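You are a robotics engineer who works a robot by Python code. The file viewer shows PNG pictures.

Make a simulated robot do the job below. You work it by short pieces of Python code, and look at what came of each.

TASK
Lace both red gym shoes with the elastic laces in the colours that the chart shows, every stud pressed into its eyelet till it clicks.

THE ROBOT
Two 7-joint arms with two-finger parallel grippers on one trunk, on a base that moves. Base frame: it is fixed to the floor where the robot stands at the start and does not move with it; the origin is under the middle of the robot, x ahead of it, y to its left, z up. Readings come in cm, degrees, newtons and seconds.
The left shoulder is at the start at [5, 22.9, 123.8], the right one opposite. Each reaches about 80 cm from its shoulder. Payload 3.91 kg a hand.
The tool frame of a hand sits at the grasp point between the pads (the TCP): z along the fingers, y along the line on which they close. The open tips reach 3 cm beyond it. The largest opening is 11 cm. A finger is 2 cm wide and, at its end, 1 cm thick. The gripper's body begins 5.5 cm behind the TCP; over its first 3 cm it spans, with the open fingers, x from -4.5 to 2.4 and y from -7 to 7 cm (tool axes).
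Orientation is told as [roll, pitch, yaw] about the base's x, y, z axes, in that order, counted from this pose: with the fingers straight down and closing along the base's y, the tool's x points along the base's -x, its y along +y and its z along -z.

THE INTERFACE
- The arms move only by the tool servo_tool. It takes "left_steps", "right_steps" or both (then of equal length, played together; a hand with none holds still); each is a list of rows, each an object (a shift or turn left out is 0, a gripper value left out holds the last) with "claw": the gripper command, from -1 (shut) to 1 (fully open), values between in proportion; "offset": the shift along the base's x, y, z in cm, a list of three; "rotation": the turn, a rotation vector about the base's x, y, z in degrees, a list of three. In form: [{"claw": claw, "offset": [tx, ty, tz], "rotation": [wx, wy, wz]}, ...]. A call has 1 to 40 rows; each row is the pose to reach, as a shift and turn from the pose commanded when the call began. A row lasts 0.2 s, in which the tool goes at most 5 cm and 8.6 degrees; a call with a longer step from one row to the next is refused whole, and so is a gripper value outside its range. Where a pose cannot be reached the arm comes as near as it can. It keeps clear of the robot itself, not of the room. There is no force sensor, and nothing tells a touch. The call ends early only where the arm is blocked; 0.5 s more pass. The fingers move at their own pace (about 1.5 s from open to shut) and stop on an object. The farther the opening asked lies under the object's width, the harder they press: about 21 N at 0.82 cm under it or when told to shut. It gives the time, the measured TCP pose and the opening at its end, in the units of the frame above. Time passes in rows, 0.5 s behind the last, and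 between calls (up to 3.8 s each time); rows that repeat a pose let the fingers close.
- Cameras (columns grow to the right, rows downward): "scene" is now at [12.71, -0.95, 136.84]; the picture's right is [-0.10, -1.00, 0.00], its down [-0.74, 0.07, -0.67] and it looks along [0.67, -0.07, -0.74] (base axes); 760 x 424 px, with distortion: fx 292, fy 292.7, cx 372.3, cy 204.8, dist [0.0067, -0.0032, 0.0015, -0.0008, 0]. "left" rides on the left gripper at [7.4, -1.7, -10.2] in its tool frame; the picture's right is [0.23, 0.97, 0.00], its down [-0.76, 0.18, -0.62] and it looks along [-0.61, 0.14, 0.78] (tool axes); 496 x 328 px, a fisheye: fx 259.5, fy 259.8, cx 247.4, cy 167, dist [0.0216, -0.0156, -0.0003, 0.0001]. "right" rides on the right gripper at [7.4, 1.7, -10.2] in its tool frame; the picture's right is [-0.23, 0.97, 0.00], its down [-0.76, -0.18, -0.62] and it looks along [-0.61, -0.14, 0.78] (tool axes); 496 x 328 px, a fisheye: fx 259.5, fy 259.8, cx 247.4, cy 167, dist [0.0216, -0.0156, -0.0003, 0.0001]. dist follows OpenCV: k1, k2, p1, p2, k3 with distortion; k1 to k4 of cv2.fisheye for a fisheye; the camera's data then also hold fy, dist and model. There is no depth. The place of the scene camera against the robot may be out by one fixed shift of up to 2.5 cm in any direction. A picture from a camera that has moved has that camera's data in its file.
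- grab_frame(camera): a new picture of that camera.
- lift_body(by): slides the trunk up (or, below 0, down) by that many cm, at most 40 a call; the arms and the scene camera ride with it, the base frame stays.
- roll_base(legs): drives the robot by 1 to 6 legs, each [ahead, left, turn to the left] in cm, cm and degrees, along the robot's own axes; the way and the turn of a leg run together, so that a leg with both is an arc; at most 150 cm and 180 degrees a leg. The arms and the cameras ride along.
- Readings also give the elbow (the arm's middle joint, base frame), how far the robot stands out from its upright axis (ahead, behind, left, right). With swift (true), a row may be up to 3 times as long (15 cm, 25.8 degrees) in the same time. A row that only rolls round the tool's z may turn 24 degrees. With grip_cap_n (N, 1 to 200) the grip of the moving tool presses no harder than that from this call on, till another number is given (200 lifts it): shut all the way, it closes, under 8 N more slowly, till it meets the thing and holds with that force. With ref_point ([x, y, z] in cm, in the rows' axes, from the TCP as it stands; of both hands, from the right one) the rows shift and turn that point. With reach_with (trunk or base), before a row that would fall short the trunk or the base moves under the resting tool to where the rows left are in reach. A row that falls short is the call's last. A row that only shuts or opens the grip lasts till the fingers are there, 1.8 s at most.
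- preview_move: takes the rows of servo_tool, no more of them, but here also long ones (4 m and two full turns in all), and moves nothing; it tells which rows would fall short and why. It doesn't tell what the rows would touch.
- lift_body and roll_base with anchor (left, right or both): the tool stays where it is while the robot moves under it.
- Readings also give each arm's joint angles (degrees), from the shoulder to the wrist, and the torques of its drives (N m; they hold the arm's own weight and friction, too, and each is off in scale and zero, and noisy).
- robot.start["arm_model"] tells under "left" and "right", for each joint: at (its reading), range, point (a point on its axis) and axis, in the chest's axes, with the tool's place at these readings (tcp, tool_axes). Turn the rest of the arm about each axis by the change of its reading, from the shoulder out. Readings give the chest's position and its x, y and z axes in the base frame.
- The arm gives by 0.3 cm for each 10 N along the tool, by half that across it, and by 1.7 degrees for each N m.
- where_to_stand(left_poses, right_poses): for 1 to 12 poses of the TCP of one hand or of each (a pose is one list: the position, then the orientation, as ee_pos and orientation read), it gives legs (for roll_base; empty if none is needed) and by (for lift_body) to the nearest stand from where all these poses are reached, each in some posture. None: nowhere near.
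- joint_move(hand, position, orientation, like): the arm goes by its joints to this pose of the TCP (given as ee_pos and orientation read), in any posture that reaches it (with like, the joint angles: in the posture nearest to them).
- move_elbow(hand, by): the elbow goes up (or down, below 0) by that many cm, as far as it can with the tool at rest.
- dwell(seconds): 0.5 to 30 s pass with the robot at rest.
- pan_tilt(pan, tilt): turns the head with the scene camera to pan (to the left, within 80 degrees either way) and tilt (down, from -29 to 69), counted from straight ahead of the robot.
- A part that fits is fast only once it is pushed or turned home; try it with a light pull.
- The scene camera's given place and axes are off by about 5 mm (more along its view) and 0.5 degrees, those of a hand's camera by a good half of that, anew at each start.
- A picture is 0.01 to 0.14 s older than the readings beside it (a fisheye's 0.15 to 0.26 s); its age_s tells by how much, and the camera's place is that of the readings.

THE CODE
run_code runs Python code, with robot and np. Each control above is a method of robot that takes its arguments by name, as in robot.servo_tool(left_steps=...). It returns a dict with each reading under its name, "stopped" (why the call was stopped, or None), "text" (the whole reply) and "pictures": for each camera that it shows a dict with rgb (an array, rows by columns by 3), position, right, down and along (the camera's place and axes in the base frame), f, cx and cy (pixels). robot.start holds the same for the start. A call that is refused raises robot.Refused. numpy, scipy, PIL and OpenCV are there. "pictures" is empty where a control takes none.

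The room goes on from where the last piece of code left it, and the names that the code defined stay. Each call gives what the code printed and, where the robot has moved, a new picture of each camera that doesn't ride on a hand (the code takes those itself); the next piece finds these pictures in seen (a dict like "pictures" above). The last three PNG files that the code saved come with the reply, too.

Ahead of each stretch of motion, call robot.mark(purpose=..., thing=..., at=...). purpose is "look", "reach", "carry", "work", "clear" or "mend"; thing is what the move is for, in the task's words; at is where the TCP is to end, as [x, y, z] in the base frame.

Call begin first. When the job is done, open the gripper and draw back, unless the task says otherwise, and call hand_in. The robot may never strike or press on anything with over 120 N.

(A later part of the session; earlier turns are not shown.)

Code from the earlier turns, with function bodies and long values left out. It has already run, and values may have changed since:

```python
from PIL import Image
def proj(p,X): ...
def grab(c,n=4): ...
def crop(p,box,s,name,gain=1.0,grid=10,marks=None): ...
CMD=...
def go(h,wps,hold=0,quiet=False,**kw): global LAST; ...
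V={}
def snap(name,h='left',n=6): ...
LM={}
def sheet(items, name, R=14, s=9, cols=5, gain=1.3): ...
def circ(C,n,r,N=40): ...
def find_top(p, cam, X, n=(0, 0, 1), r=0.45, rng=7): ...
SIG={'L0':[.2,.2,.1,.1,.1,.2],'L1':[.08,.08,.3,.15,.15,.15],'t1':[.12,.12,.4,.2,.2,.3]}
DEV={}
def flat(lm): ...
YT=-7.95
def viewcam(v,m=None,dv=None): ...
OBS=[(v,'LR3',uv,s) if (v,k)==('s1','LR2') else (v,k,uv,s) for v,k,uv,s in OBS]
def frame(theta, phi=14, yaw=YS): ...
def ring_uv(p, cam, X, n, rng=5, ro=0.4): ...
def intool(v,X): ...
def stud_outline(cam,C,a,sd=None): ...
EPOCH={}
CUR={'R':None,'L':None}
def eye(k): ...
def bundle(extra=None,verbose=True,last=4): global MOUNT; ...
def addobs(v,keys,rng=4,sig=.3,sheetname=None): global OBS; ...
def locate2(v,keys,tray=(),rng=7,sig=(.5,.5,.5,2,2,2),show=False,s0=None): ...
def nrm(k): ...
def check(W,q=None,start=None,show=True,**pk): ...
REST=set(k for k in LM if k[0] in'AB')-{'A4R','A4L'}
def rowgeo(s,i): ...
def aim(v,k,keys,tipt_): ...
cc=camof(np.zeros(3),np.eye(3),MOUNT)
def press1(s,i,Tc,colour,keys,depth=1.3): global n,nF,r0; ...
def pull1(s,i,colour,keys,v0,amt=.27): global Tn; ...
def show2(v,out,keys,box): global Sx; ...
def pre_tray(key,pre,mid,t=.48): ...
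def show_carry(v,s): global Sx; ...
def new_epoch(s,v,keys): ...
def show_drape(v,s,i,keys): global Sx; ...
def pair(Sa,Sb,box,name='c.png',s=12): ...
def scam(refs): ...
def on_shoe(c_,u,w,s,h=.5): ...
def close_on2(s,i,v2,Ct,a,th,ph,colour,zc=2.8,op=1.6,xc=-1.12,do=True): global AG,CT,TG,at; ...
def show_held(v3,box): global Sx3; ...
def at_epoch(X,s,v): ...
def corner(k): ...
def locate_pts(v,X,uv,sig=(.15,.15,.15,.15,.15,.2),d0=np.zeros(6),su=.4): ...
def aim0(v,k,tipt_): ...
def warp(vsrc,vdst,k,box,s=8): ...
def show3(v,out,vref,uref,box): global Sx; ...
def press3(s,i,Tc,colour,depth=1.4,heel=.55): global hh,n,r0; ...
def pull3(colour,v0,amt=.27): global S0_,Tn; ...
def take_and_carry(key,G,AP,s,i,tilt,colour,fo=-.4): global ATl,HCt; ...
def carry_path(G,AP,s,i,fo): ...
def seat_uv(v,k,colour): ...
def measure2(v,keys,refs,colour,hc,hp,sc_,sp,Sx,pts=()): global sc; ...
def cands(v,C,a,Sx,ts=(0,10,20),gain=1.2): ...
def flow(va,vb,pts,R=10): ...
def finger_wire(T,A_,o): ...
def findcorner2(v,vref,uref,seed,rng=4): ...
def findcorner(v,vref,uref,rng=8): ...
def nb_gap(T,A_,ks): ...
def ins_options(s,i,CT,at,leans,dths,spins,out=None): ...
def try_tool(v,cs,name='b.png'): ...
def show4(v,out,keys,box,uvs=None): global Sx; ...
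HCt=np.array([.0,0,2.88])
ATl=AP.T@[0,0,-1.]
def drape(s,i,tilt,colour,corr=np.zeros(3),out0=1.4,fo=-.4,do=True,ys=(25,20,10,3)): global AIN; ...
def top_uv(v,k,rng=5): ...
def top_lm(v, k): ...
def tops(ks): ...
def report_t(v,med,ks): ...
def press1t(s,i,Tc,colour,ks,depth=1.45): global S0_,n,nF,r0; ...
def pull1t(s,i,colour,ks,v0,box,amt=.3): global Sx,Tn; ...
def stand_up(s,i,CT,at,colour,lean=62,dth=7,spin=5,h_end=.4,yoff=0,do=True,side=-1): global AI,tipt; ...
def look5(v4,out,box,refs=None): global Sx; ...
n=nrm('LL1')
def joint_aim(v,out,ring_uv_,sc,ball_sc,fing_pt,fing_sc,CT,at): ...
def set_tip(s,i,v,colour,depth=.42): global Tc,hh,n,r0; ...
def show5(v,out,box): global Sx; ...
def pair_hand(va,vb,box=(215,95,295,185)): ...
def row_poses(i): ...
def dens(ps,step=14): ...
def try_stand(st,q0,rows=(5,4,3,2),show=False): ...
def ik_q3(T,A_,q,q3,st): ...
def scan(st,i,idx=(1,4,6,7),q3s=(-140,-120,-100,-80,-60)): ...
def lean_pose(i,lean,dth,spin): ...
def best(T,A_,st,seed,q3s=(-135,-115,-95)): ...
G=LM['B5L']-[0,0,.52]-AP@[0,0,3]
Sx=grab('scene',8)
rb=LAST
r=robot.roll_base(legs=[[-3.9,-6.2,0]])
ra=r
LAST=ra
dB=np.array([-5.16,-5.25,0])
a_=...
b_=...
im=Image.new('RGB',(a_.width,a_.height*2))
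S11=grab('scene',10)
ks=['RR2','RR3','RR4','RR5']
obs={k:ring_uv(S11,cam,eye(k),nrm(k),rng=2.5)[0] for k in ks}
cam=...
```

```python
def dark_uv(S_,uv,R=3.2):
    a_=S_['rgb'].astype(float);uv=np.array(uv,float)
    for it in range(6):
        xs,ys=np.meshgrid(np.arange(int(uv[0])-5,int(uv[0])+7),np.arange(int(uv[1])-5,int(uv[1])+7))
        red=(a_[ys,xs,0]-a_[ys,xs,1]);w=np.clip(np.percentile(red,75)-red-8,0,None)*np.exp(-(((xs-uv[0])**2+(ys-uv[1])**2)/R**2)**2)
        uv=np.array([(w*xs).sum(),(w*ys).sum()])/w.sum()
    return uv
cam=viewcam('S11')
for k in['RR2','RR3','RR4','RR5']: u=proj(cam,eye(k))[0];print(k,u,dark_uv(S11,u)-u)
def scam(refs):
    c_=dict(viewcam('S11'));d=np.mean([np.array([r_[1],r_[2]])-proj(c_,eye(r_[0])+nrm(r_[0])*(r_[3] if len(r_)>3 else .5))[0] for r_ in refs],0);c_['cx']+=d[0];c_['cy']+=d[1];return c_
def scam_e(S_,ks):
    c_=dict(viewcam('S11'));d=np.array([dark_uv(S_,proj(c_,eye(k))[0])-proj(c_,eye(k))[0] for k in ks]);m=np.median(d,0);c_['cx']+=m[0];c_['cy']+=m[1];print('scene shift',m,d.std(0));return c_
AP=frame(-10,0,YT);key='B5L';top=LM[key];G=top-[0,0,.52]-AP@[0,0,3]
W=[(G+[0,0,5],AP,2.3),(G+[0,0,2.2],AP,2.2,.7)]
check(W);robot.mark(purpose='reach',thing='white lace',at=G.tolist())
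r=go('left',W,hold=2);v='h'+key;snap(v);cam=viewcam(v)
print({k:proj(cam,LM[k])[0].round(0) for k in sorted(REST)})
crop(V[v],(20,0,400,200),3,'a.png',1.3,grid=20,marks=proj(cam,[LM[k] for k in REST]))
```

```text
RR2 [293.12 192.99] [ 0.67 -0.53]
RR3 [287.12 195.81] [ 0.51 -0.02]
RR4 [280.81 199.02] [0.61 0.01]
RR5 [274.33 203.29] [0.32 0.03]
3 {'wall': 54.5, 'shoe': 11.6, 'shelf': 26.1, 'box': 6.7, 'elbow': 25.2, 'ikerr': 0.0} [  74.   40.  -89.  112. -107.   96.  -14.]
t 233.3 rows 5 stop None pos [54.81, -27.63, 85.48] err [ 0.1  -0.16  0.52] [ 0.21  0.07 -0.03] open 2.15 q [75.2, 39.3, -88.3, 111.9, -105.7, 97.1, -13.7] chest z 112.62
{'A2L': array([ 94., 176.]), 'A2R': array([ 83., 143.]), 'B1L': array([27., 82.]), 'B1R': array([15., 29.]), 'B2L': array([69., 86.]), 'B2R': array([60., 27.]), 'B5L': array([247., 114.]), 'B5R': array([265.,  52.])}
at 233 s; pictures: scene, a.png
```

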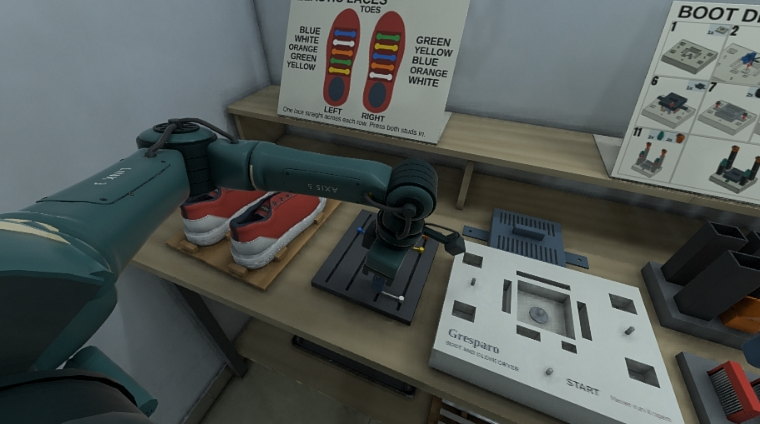

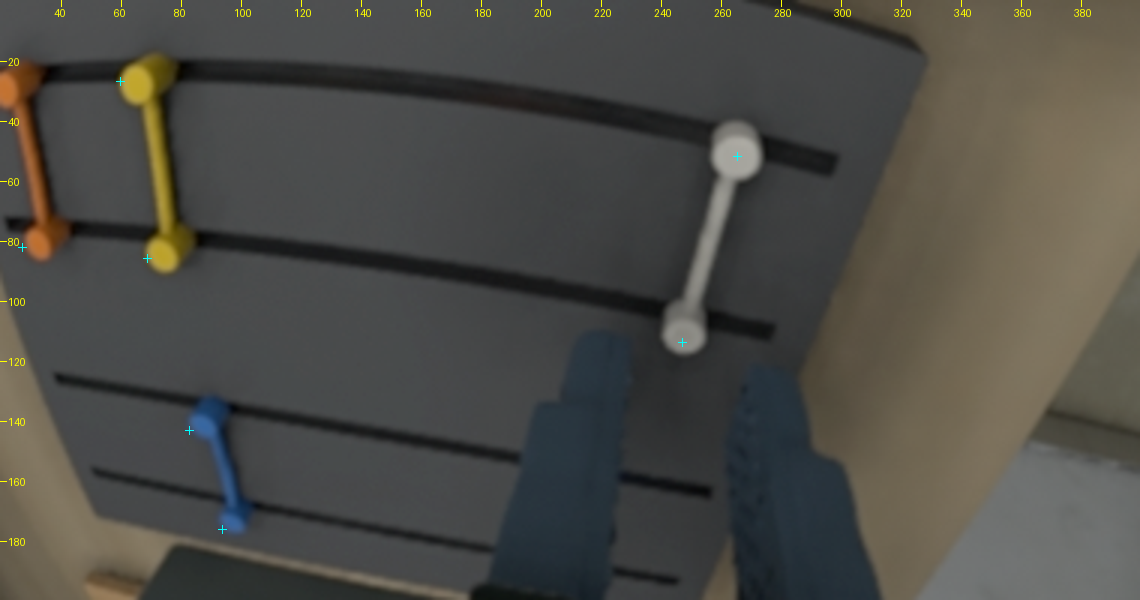

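```python
ks=['B5L','B5R','B2L','B2R','B1L','A2R','A2L']
d=locate2(v,[],ks,rng=14,sig=(.4,.4,.4,.3,.3,.3),show=True,s0=np.array([0,0,.4,0,0,0]))
cam=viewcam(v);print([(k,(find_top(V[v],cam,LM[k],rng=3)[0]-proj(cam,LM[k])[0]).round(1).tolist()) for k in ks])
print('given cam',V[v]['position'],'model at cmd',viewcam(v,dv=np.zeros(6))['position'])
t=intool(v,top);want=AP.T@(top-G);print(t,want,AP@(t-want))
for nm in [k for k in V if k.startswith('h') and 'cmd' in V[k]]: print(nm,DEV.get(nm),np.array(V[nm]['ee'][0])-V[nm]['cmd'][0],V[nm]['position']-viewcam(nm,dv=np.zeros(6))['position'])
```

```text
hB5L [ 0.04 -0.21  0.5  -0.01  0.04 -0.18] res 2.1
[('B5L', [-0.3, -0.2]), ('B5R', [0.1, 0.0]), ('B2L', [0.1, 0.0]), ('B2R', [-0.2, 0.0]), ('B1L', [0.0, -0.3]), ('A2R', [0.6, 0.4]), ('A2L', [0.0, 0.0])]
given cam [ 55.23 -36.89  94.28] model at cmd [ 55.24 -36.77  93.69]
[0.18 0.07 5.19] [-0.09 -0.    2.49] [-0.04  0.21 -2.7 ]
hB3R [ 0.02  0.17  0.23 -0.11 -0.03 -0.07] [-0.08  0.11  0.25] [-0.13  0.21  0.16]
hA1R [ 0.17  0.06  0.17 -0.3  -0.11 -0.36] [0.19 0.11 0.15] [-0.01  0.2   0.16]
hB4R [ 0.12 -0.04  0.08 -0.27  0.06 -0.1 ] [ 0.09 -0.03 -0.1 ] [-0.    0.02 -0.11]
hA3R [-0.03 -0.09  0.02 -0.1   0.14 -0.11] [ 0.02 -0.04 -0.01] [-0.15 -0.03 -0.01]
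hA5R [-0.07  0.2   0.17 -0.03  0.1  -0.11] [-0.1   0.31  0.16] [-0.14  0.26  0.06]
hB5L [ 0.04 -0.21  0.5  -0.01  0.04 -0.18] [ 0.1  -0.16  0.52] [-0.01 -0.12  0.59]
at 233 s; pictures: none, as the robot has not moved
```

```python
def take2(key,G,AP,s,i,colour,ks,fo=-.4):
    global HCt,ATl
    top=LM[key];want=AP.T@[0,0,.52]+[0,0,3]
    robot.mark(purpose='reach',thing=colour+' lace',at=G.tolist())
    go('left',[(G+[0,0,.7],AP,1.9),(G,AP,1.8,.2)],hold=1)
    v='t'+key;snap(v,n=3);locate2(v,[],ks,rng=10,sig=(.4,.4,.4,.3,.3,.3),show=True,s0=DEV['h'+key])
    t=intool(v,top);print('stud in tool',t,'wanted',want);c_=AP@(t-want)
    W0=[]
    if np.abs(c_).max()>.22: G=G+c_*.8;W0=[(G,AP,1.8)];t=t-AP.T@c_*.8;print('corrected',c_)
    go('left',W0+[(G,AP,0)],hold=1)
    REST.discard(key[:2]+'R');REST.discard(key[:2]+'L')
    ATl=AP.T@[0,0,-1.];HCt=t+ATl*.4;HCt[1]=0
    W=carry_path(G,AP,s,i,fo)
    check(W);robot.mark(purpose='carry',thing=colour+' lace',at=W[-1][0].tolist())
    r=go('left',W,hold=2);print('elbow',r['left_elbow'],'HCt',HCt)
    v='d'+s+str(i);snap(v);EPOCH[v]=dict(CUR);return v
BOX=(255,165,325,220)
def show_carry(v,s):
    global Sx
    cam=viewcam(v)
    crop(V[v],(140,10,380,190),5,'a.png',1.4,grid=20,marks=list(proj(cam,[eye(s+c_+'%d'%j) for j in range(1,6) for c_ in'LR']))+list(proj(cc,[HCt-ATl*.4])))
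    Sx=grab('scene',6);crop(Sx,(245,150,335,230),10,'c.png',1.2,grid=10)
Gc=CMD['left'][0]+AP@(t-want)
v=take2('B5L',Gc,AP,'R',5,'white',['B5R','B2L','B2R']);show_carry(v,'R')
```

```text
t 234.0 rows 3 stop None pos [54.6, -27.3, 82.76] err [-0.07 -0.04  0.5 ] [ 0.21  0.07 -0.03] open 1.73 q [72.4, 39.5, -90.1, 110.7, -109.1, 94.2, -14.2] chest z 112.63
tB5L [ 0.09 -0.03  0.92  0.05 -0.02 -0.04] res 0.7
stud in tool [0.17 0.03 2.87] wanted [-0.09  0.    2.49]
corrected [-0.05 -0.18 -0.42]
t 234.9 rows 3 stop None pos [54.66, -27.48, 82.74] err [ 0.03 -0.08  0.82] [ 0.3  -0.04  0.15] open 0.73 q [72.4, 39.0, -90.1, 110.5, -109.2, 94.3, -14.0] chest z 112.61
16 {'wall': 17.5, 'shoe': 9.2, 'shelf': 20.7, 'box': 4.3, 'elbow': 11.7, 'ikerr': 0.0} [ 77.  82. -73.  87. -65.  89. -54.]
t 238.7 rows 18 stop None pos [62.15, -1.32, 97.07] err [-0.2  -0.12  0.07] [ 0.27 -0.09 -0.06] open 0.73 q [74.6, 81.6, -69.9, 87.6, -65.5, 90.0, -53.1] chest z 112.68
elbow [34.17, 14.24, 111.61] HCt [0.03 0.   2.96]
at 239 s; pictures: scene, a.png, c.png
```

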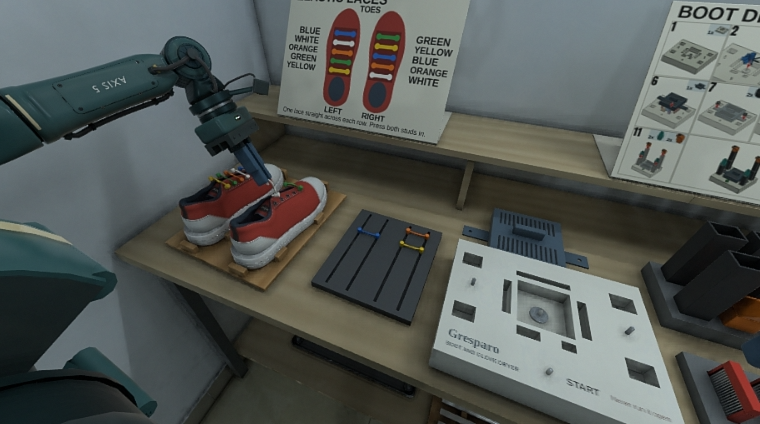

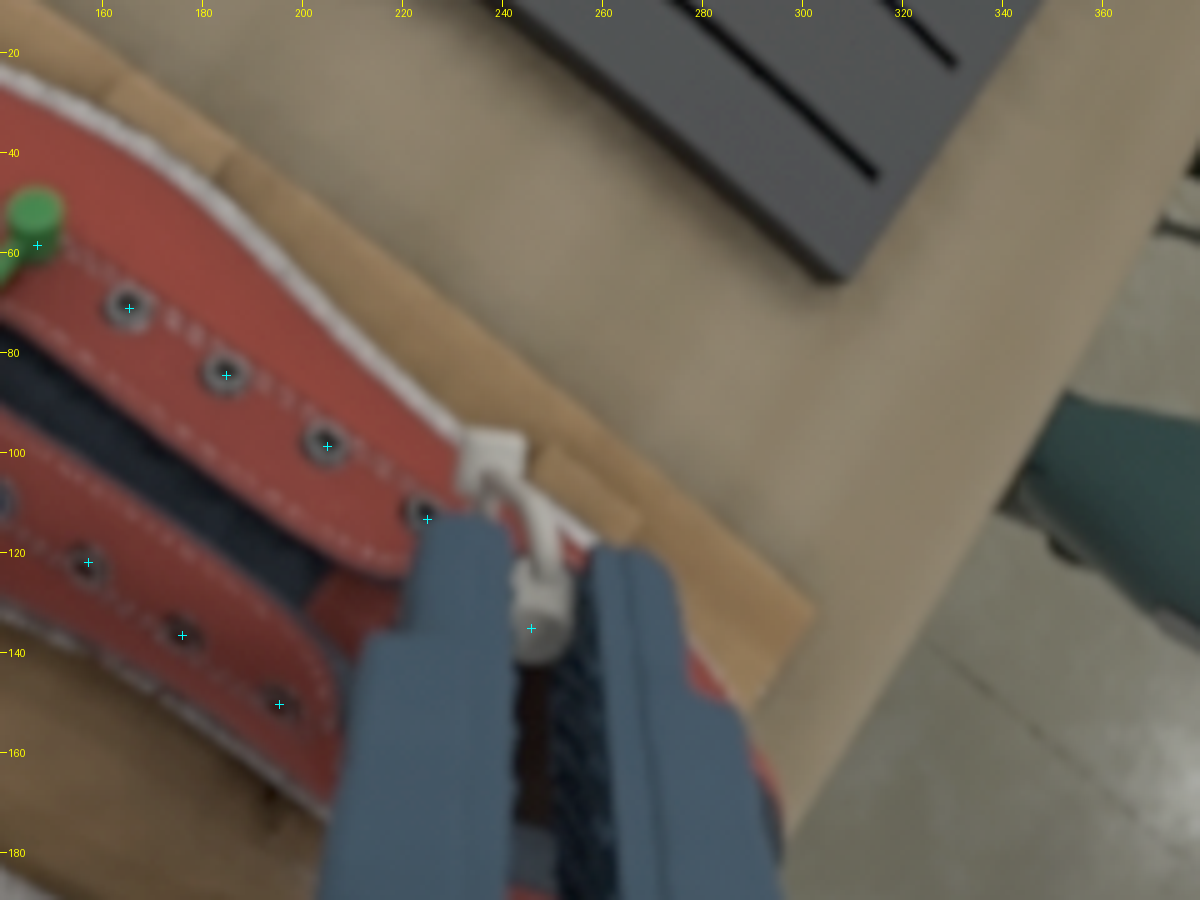

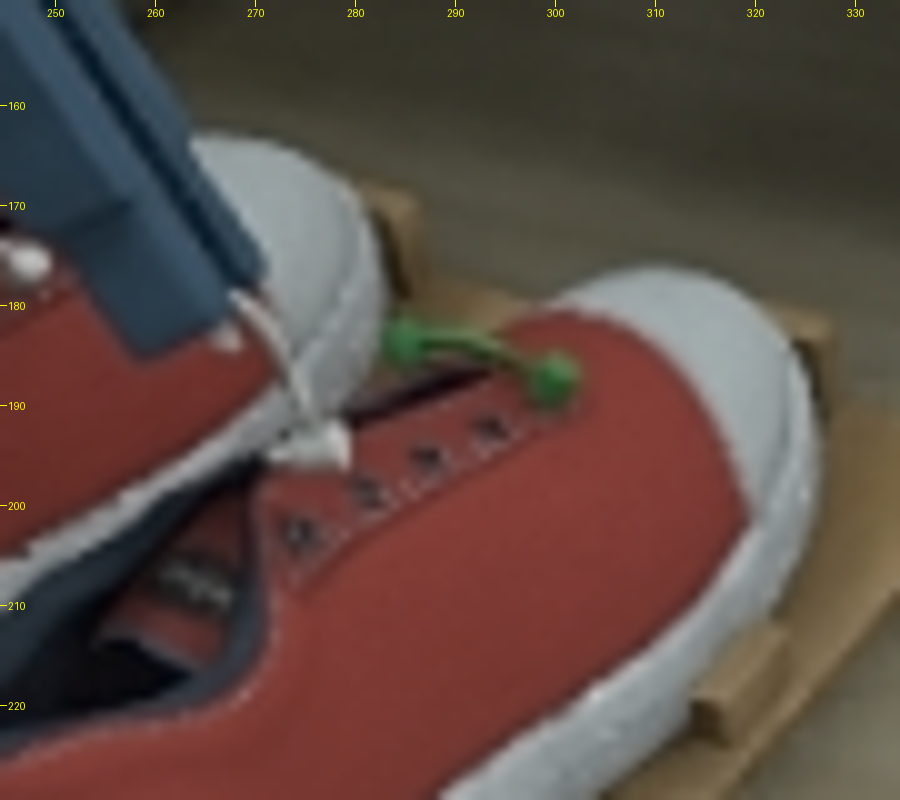

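```python
HCt=AP.T@[0,0,.12]+[0,0,3]-0*ATl;HCt=AP.T@([0,0,-.4]+np.array([0,0,.52]))+[0,0,3];print(HCt)
HCt=np.array([-.02,0,2.88]) if abs(HCt[2]-2.88)>.05 else HCt;print(HCt,ATl)
keys=['RR2','RR3','RR4','RL3','RL4','RL5']
new_epoch('R',v,keys)
cam=viewcam(v)
sheet([(V[v],'held',proj(cc,HCt-ATl*.4)[0],stud_outline(cc,HCt,ATl)),(V[v],'raw',proj(cc,HCt-ATl*.4)[0],[])]+[(V[v],k,proj(cam,eye(k))[0],[proj(cam,circ(eye(k),nrm(k),.42))]) for k in keys],'a.png',R=14,s=10,cols=4,gain=1.4)
print({k:eye(k) for k in ['RL5','RR5']})
drape('R',5,42,'white',do=False)
```

```text
[-0.02  0.    2.88]
[-0.02  0.    2.88] [ 0.17 -0.    0.98]
R12 [-0.06 -0.05 -0.02 -0.01  0.   -0.01] [ 0.    0.    0.11  0.   -0.01 -0.09]
{'RL5': array([63.13,  0.46, 88.37]), 'RR5': array([62.44, -3.16, 88.85])}
12 {'wall': 8.6, 'shoe': 2.7, 'shelf': 17.5, 'box': 9.0, 'elbow': 11.6, 'ikerr': 0.0} [ 68.  69. -72.  54. -56. 103. -97.]
at 239 s; pictures: a.png
```

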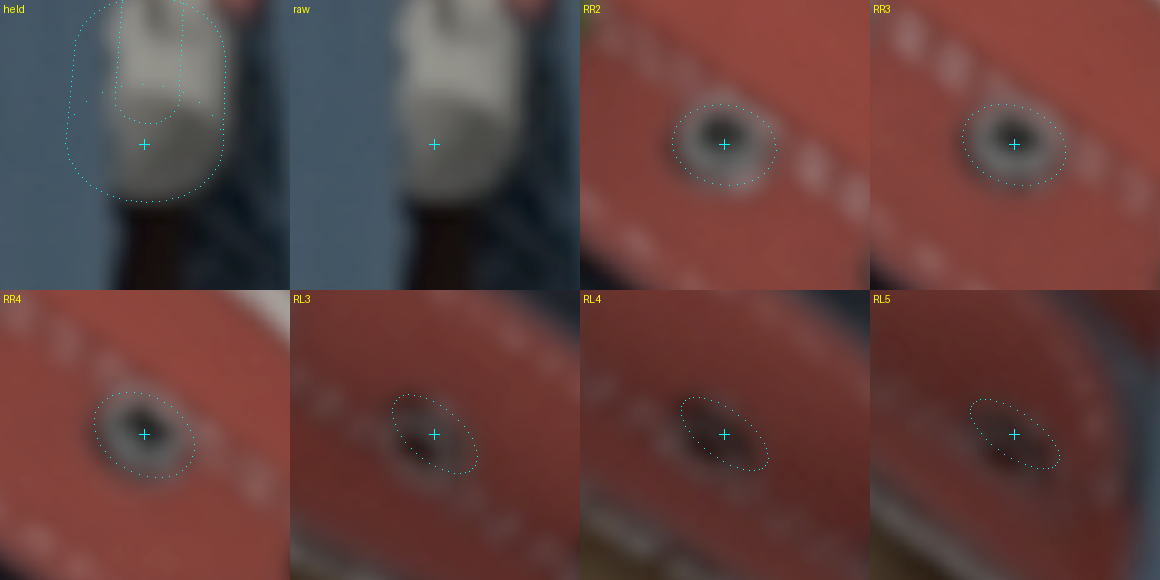

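```python
def show_drape(v,s,i,keys):
    global Sx
    med,out,sg,rid=rowgeo(s,i);Tc=aim(v,med,keys,HCt+ATl);cam=viewcam(v)
    crop(V[v],(120,50,360,200),5,'a.png',1.5,grid=20,marks=list(proj(cam,[eye(med[:2]+'%d'%j) for j in range(1,6)]))+list(proj(cc,[HCt-ATl*.4])))
    Sx=grab('scene',6);crop(Sx,(245,160,325,225),12,'c.png',1.2,grid=10)
    return Tc
v=drape('R',5,42,'white',ys=(28,22,11,3))
Tc=show_drape(v,'R',5,['RL2','RL3','RL4']);print(LAST['left_elbow'])
```

```text
14 {'wall': 8.6, 'shoe': 2.7, 'shelf': 17.5, 'box': 9.0, 'elbow': 11.5, 'ikerr': 0.0} [ 68.  69. -72.  54. -55. 103. -97.]
t 242.1 rows 16 stop None pos [64.34, 3.37, 91.38] err [ 0.12 -0.    0.09] [ 0.18 -0.04 -0.26] open 0.73 q [69.9, 69.1, -74.0, 53.6, -55.1, 102.9, -96.9] chest z 112.75
eR5 [ 0.12  0.07  0.32 -0.   -0.01  0.09] res 2.6
RL5 eyelet in tool [0.11 0.04 4.56] tip above 0.65 sideways [-0.23  0.04  0.07]
[39.63, 11.21, 109.01]
at 244 s; pictures: scene, a.png, c.png
```

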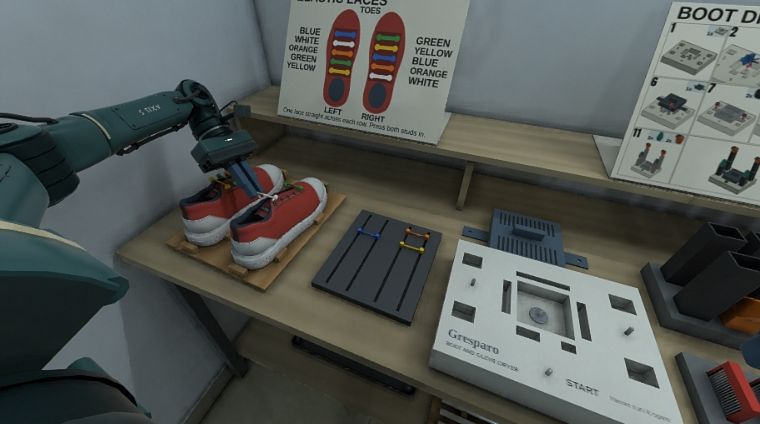

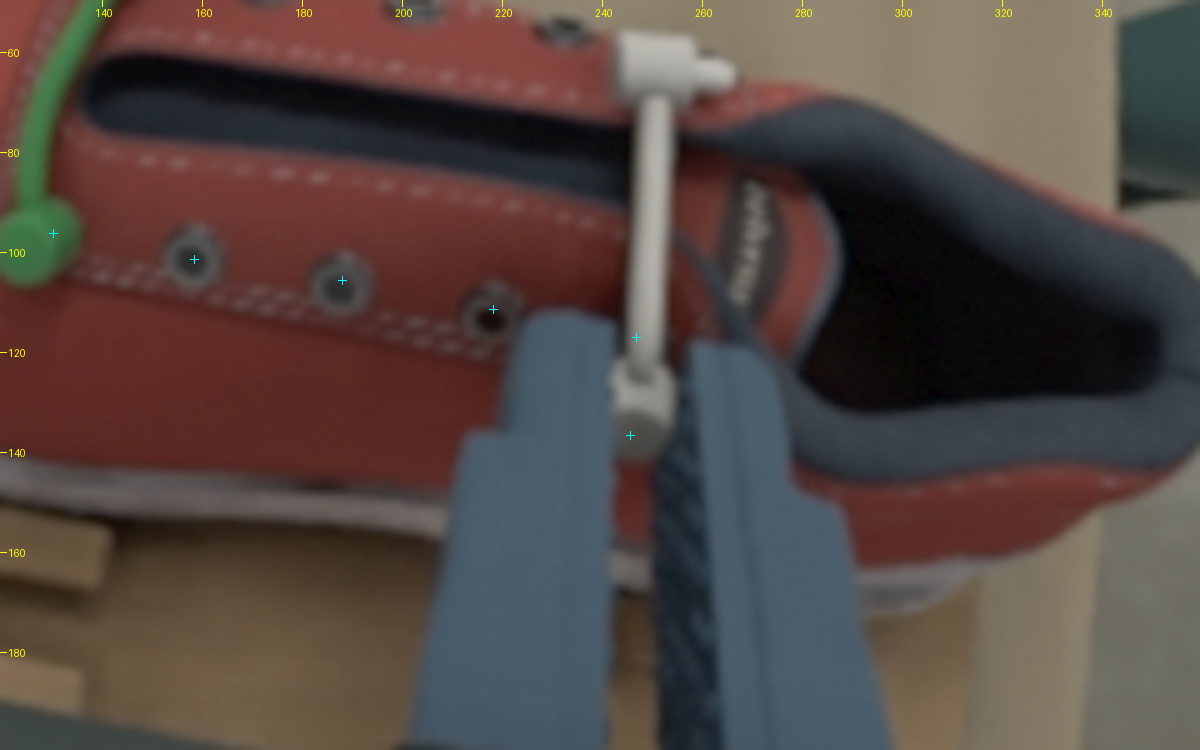

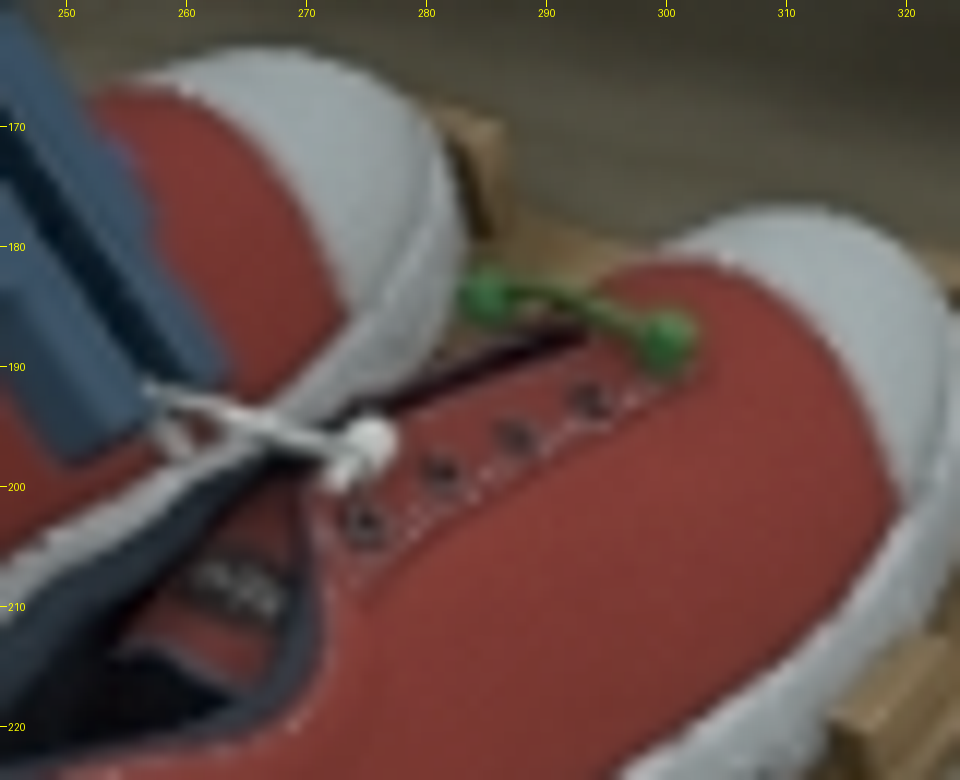

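```python
its=addobs(v,['RL2','RL3','RL4','RR3','RR4'],rng=3);bundle(flat,last=2)
cam=viewcam(v)
sheet([(V[v],k,proj(cam,eye(k))[0],[proj(cam,circ(eye(k),nrm(k),.42))]) for k in ['RL2','RL3','RL4','RL5','RR3','RR4']],'a.png',R=12,s=12,cols=3,gain=1.6)
for j in range(1,6): print(j,eye('RL%d'%j),eye('RR%d'%j),[o[0] for o in OBS if o[1]=='RL%d'%j])
for vv in sorted({o[0] for o in OBS if o[1]=='RL5'}):
    print(vv,[(o[1],(o[2]-proj(viewcam(vv),at_epoch(LM[o[1]],'R',vv))[0]).round(1).tolist()) for o in OBS if o[0]==vv and o[1][:2]=='RL'])
Tc=aim0(v,'RL5',HCt+ATl)
```

```text
mount [ 0.13 -0.04 -0.11 -0.19  0.28 -0.59] rms 0.39 {'R1': array([ 0.1 , -0.15,  0.01, -0.02,  0.  , -0.37]), 'R2': array([ 0.07, -0.04,  0.  , -0.  ,  0.01, -0.21]), 'R3': array([-0.05, -0.02, -0.01,  0.03, -0.  , -0.23]), 'L4': array([ 0.07,  0.07, -0.  ,  0.07, -0.  ,  0.79]), 'L5': array([-0.13,  0.02,  0.01,  0.02,  0.01,  0.03]), 'L6': array([ 0.02,  0.04, -0.01,  0.03,  0.01, -0.  ]), 'L7': array([-0.07,  0.08, -0.01,  0.23, -0.  ,  0.38]), 'L8': array([-0.12,  0.11,  0.  , -0.  , -0.  ,  0.17]), 'L9': array([ 0.01, -0.18,  0.  , -0.1 ,  0.  , -0.62]), 'L10': array([ 0.01, -0.11, -0.01, -0.09,  0.  ,  0.35]), 'L11': array([-0.01, -0.14, -0.  , -0.01,  0.  , -0.09]), 'R12': array([-0.1 , -0.05, -0.03, -0.12, -0.  ,  0.19])}
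dR5 [-0.04 -0.01  0.08 -0.   -0.   -0.11] maxres 0.58
eR5 [ 0.07  0.02  0.15 -0.01 -0.01  0.11] maxres 0.35
1 [70.51 -0.71 86.75] [69.91 -4.36 86.96] ['s1', 'S1', 's4', 's5']
2 [68.63 -0.39 87.12] [68.04 -4.06 87.49] ['L0', 'S1', 's4', 's5', 's10', 'eR5']
3 [66.75 -0.12 87.44] [66.17 -3.76 88.03] ['s1', 'L0', 'S0', 's4', 'dR5', 'eR5']
4 [64.91  0.16 87.96] [64.3  -3.47 88.54] ['s1', 'L0', 'S0', 'dR5', 'eR5']
5 [63.09  0.45 88.33] [62.4  -3.18 88.82] ['s1', 'L0', 'S0', 'dR5']
L0 [('RL5', [0.1, -0.0]), ('RL4', [0.2, -0.3]), ('RL3', [-0.0, 0.0]), ('RL2', [-0.2, -0.4])]
S0 [('RL5', [-0.4, 0.5]), ('RL4', [-0.0, -0.0]), ('RL3', [-0.0, -0.3])]
dR5 [('RL3', [0.2, -0.2]), ('RL4', [0.6, 0.3]), ('RL5', [0.0, -0.1])]
s1 [('RL1', [0.1, -0.0]), ('RL3', [-0.6, 0.2]), ('RL4', [-0.3, 0.3]), ('RL5', [0.0, 0.3])]
RL5 eyelet in tool [0.16 0.07 4.44] tip above 0.55 sideways [-0.15  0.07  0.05]
at 244 s; pictures: a.png
```

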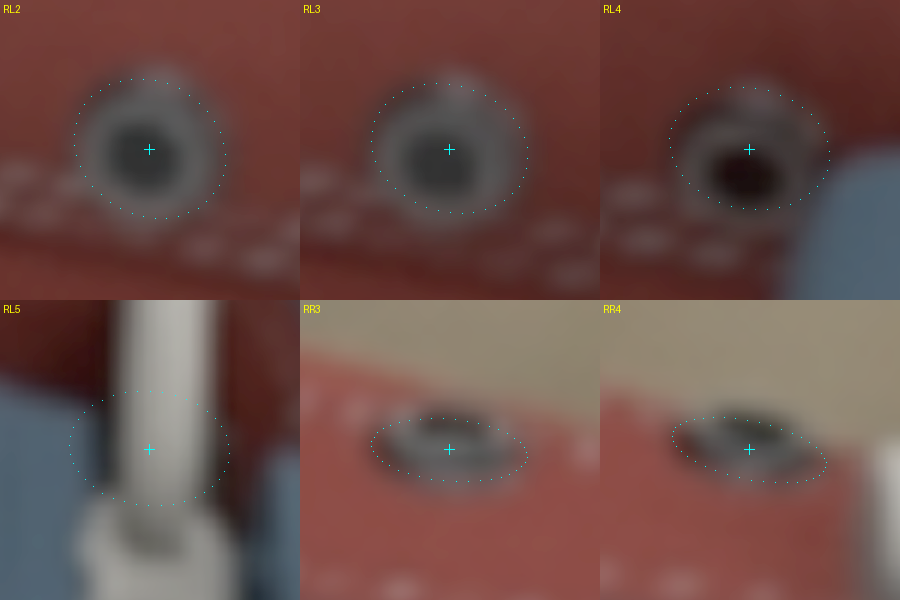

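```python
keys=['RL2','RL3','RL4']
r,Et=press1('R',5,Tc,'white',keys,depth=1.5)
n_t=AIN.T@n;print('head centre over eyelet',(HCt-Et)@n_t,'sideways',(HCt-Et)-n_t*((HCt-Et)@n_t))
S0_=grab('scene',6);crop(S0_,(245,160,325,225),12,'c.png',1.2,grid=10)
```

```text
t 245.0 rows 6 stop None pos [63.84, 2.61, 90.78] err [0.18 0.63 0.91] [ 0.1  -0.57  0.29] open 0.77 q [68.0, 70.4, -73.8, 57.1, -54.0, 100.0, -96.0] chest z 112.77
pRL5 F axial 18.1 F [ -6.5  -11.51 -13.81] open 0.77 eyelet in tool [ 0.04 -0.11  3.67] read err [0.18 0.63 0.91] dev [ 0.27  0.85  1.13 -0.01 -0.    0.02]
head centre over eyelet 0.7716823516537471 sideways [ 0.16  0.11 -0.05]
at 245 s; pictures: scene, a.png, c.png
```

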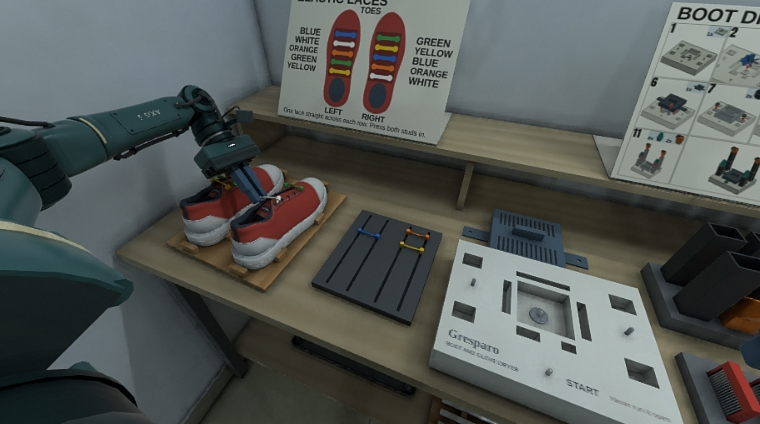

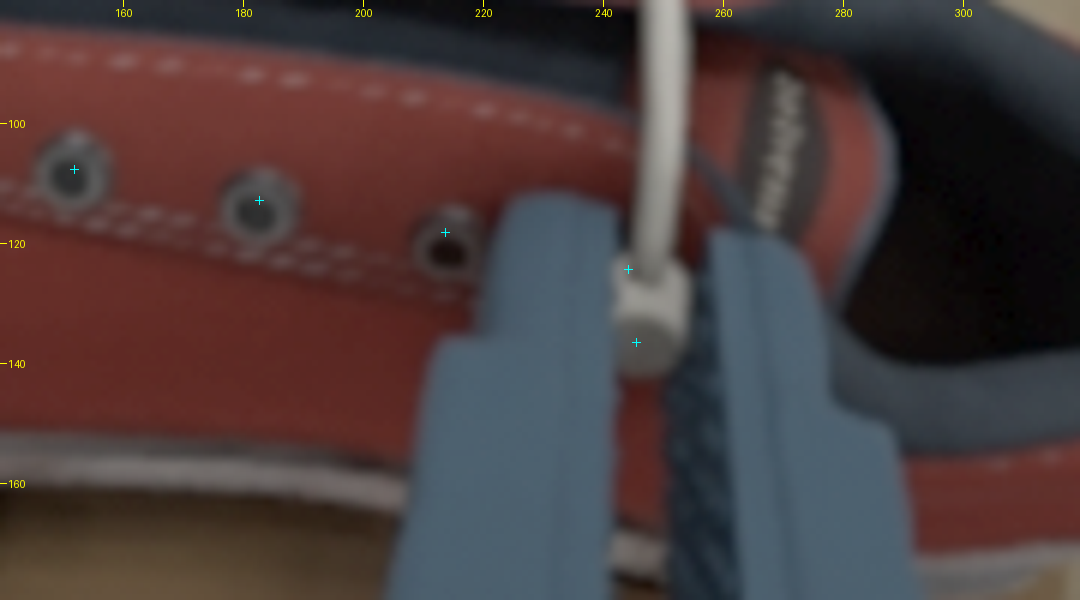

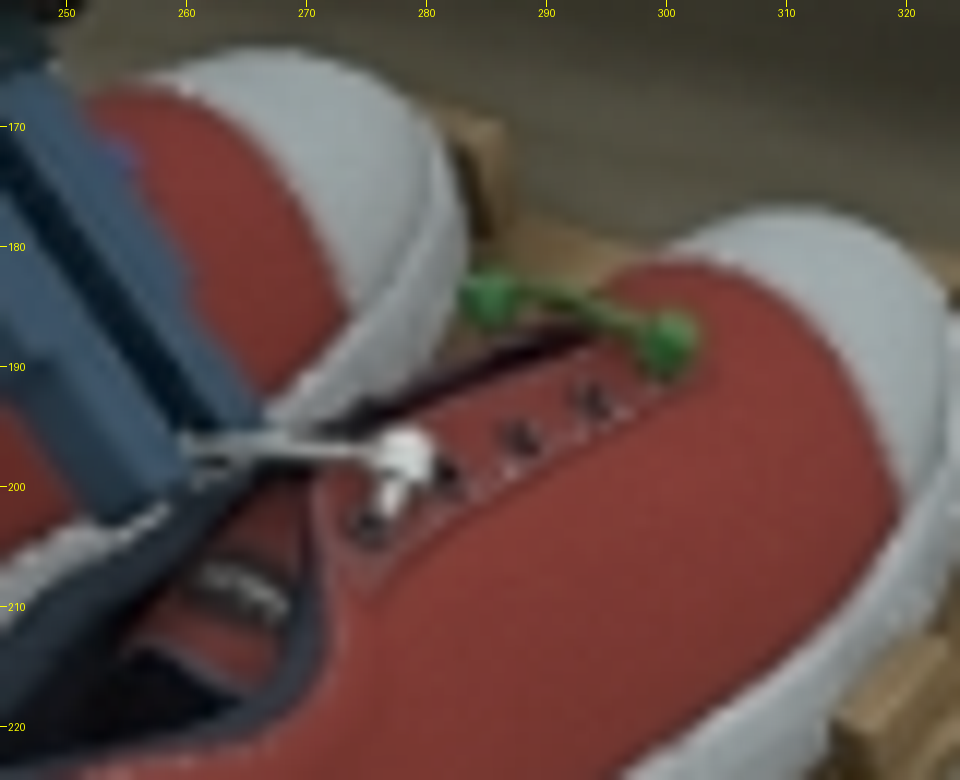

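```python
for k in ['RL1','LR5','LR4','LR3','LR2']:
    for pre in 'pu':
        vv=pre+k
        if vv in V and vv in DEV: print(vv,intool(vv,at_epoch(LM[k],k[0],vv)),proj(viewcam(vv),at_epoch(LM[k],k[0],vv))[0],'err',np.array(V[vv]['ee'][0])-V[vv]['cmd'][0],V[vv]['open'])
print([k for k in V if 'R5' in k])
print('seated eyelet would show at',proj(cc,HCt+n_t*-.47),'n_t',n_t,'n',n)
vv='pRL5';its=[];cam=viewcam(vv)
for k in keys: its.append((V[vv],k,proj(cam,eye(k))[0],[proj(cam,circ(eye(k),nrm(k),.42))]))
its.append((V[vv],'held',proj(cc,HCt)[0],stud_outline(cc,HCt,ATl)))
sheet(its,'a.png',R=14,s=10,cols=4,gain=1.7)
pair(Sx,S0_,(250,182,285,212),s=18)
```

```text
pLR4 [-0.19 -0.02  3.49] [244.9  129.24] err [-0.09 -0.45  0.7 ] 0.76
uLR4 [-0.2  -0.02  3.47] [244.74 129.56] err [-0.04  0.26  0.07] 0.76
pLR3 [-0.1  -0.01  3.56] [245.29 127.48] err [ 0.14 -0.45  0.78] 0.73
uLR3 [-0.13 -0.02  3.62] [245.02 127.45] err [0.06 0.27 0.01] 0.72
pLR2 [0.61 0.01 2.61] [248.53 125.26] err [ 0.07 -0.66  0.65] 0.78
uLR2 [-0.01 -0.02  3.75] [245.44 124.67] err [-0.17  0.27 -0.01] 0.77
['dR5', 'eR5']
seated eyelet would show at [[246.3  126.34]] n_t [-0.29  0.   -0.96] n [0.24 0.83 0.5 ]
at 245 s; pictures: a.png, c.png
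```

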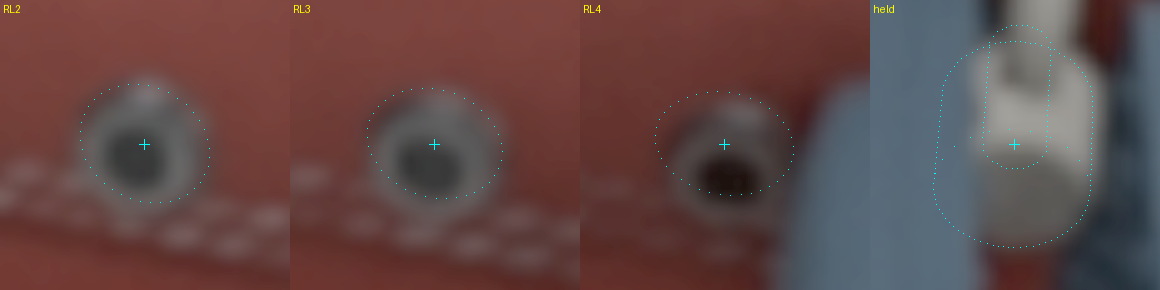

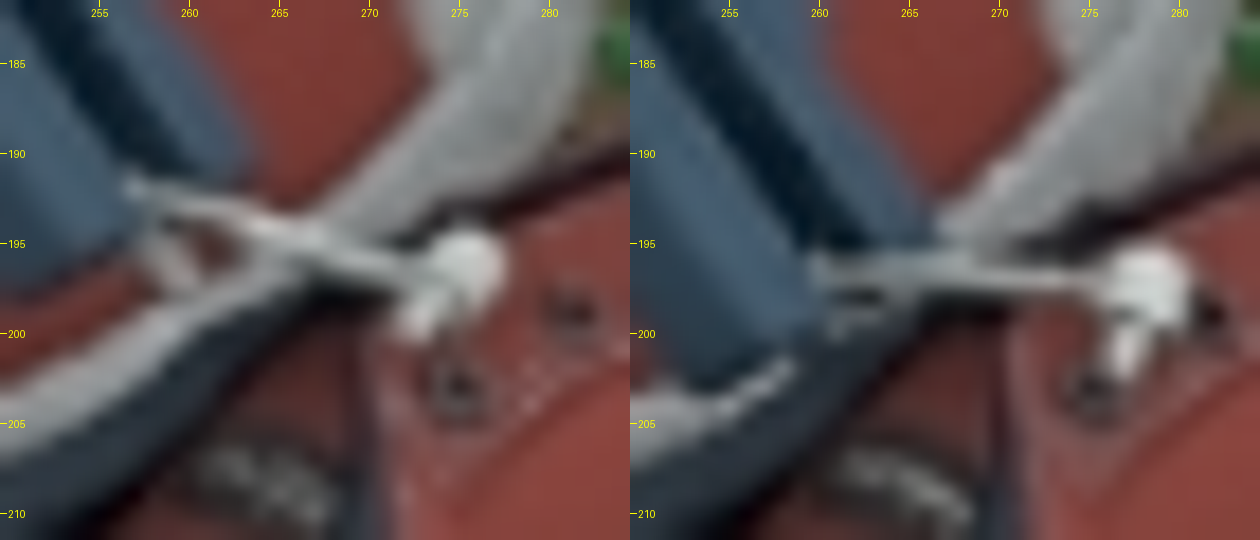

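```python
r,Et=pull1('R',5,'white',keys,'eR5',amt=.35)
Sx=grab('scene',6);pair(S0_,Sx,(250,175,305,212),s=12);pair_hand('pRL5','uRL5',(170,85,290,160))
```

```text
t 245.9 rows 4 stop None pos [63.89, 3.02, 90.89] err [0.09 0.12 0.03] [ 0.18 -0.04 -0.26] open 0.77 q [68.6, 70.2, -73.7, 56.3, -54.7, 101.3, -96.1] chest z 112.74
uRL5 F axial -2.1 F [0.03 0.06 4.12] open 0.77 eyelet in tool [ 0.02 -0.09  3.61] read err [0.09 0.12 0.03] dev [ 0.12 -0.12  0.1   0.02  0.02  0.13]
at 246 s; pictures: scene, c.png, a.png
```

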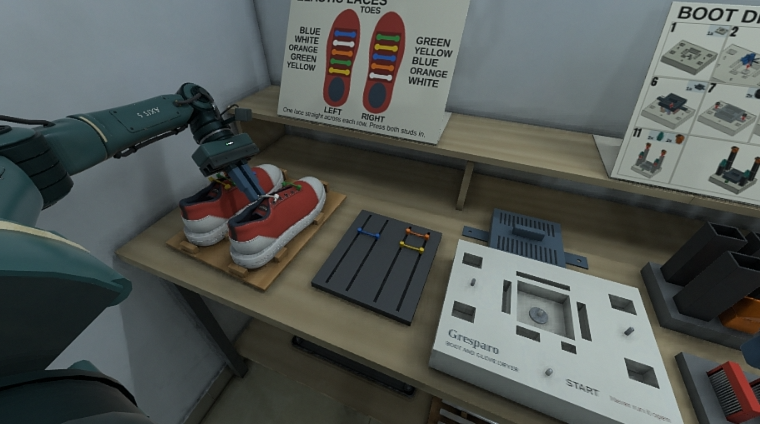

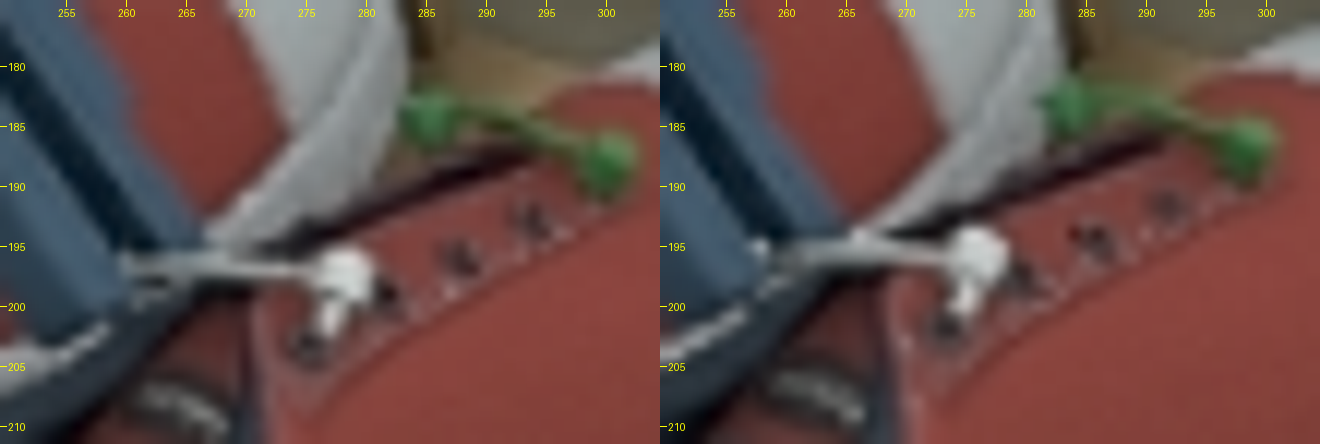

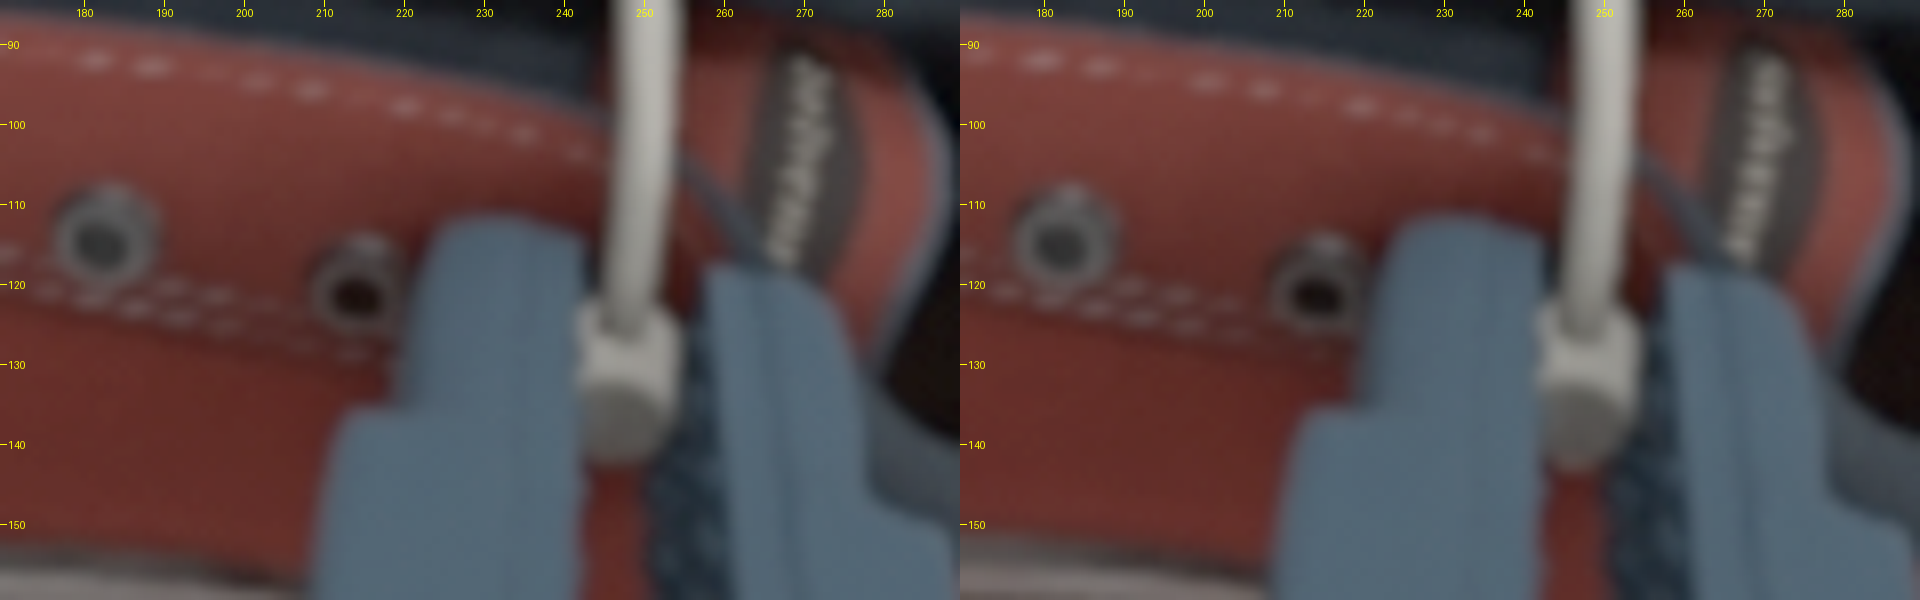

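```python
crop(V['pRL5'],(215,30,295,100),12,'a.png',1.3,grid=5);crop(S0_,(266,186,292,210),36,'c.png',1.1,grid=2)
```

```text
at 246 s; pictures: a.png, c.png
```

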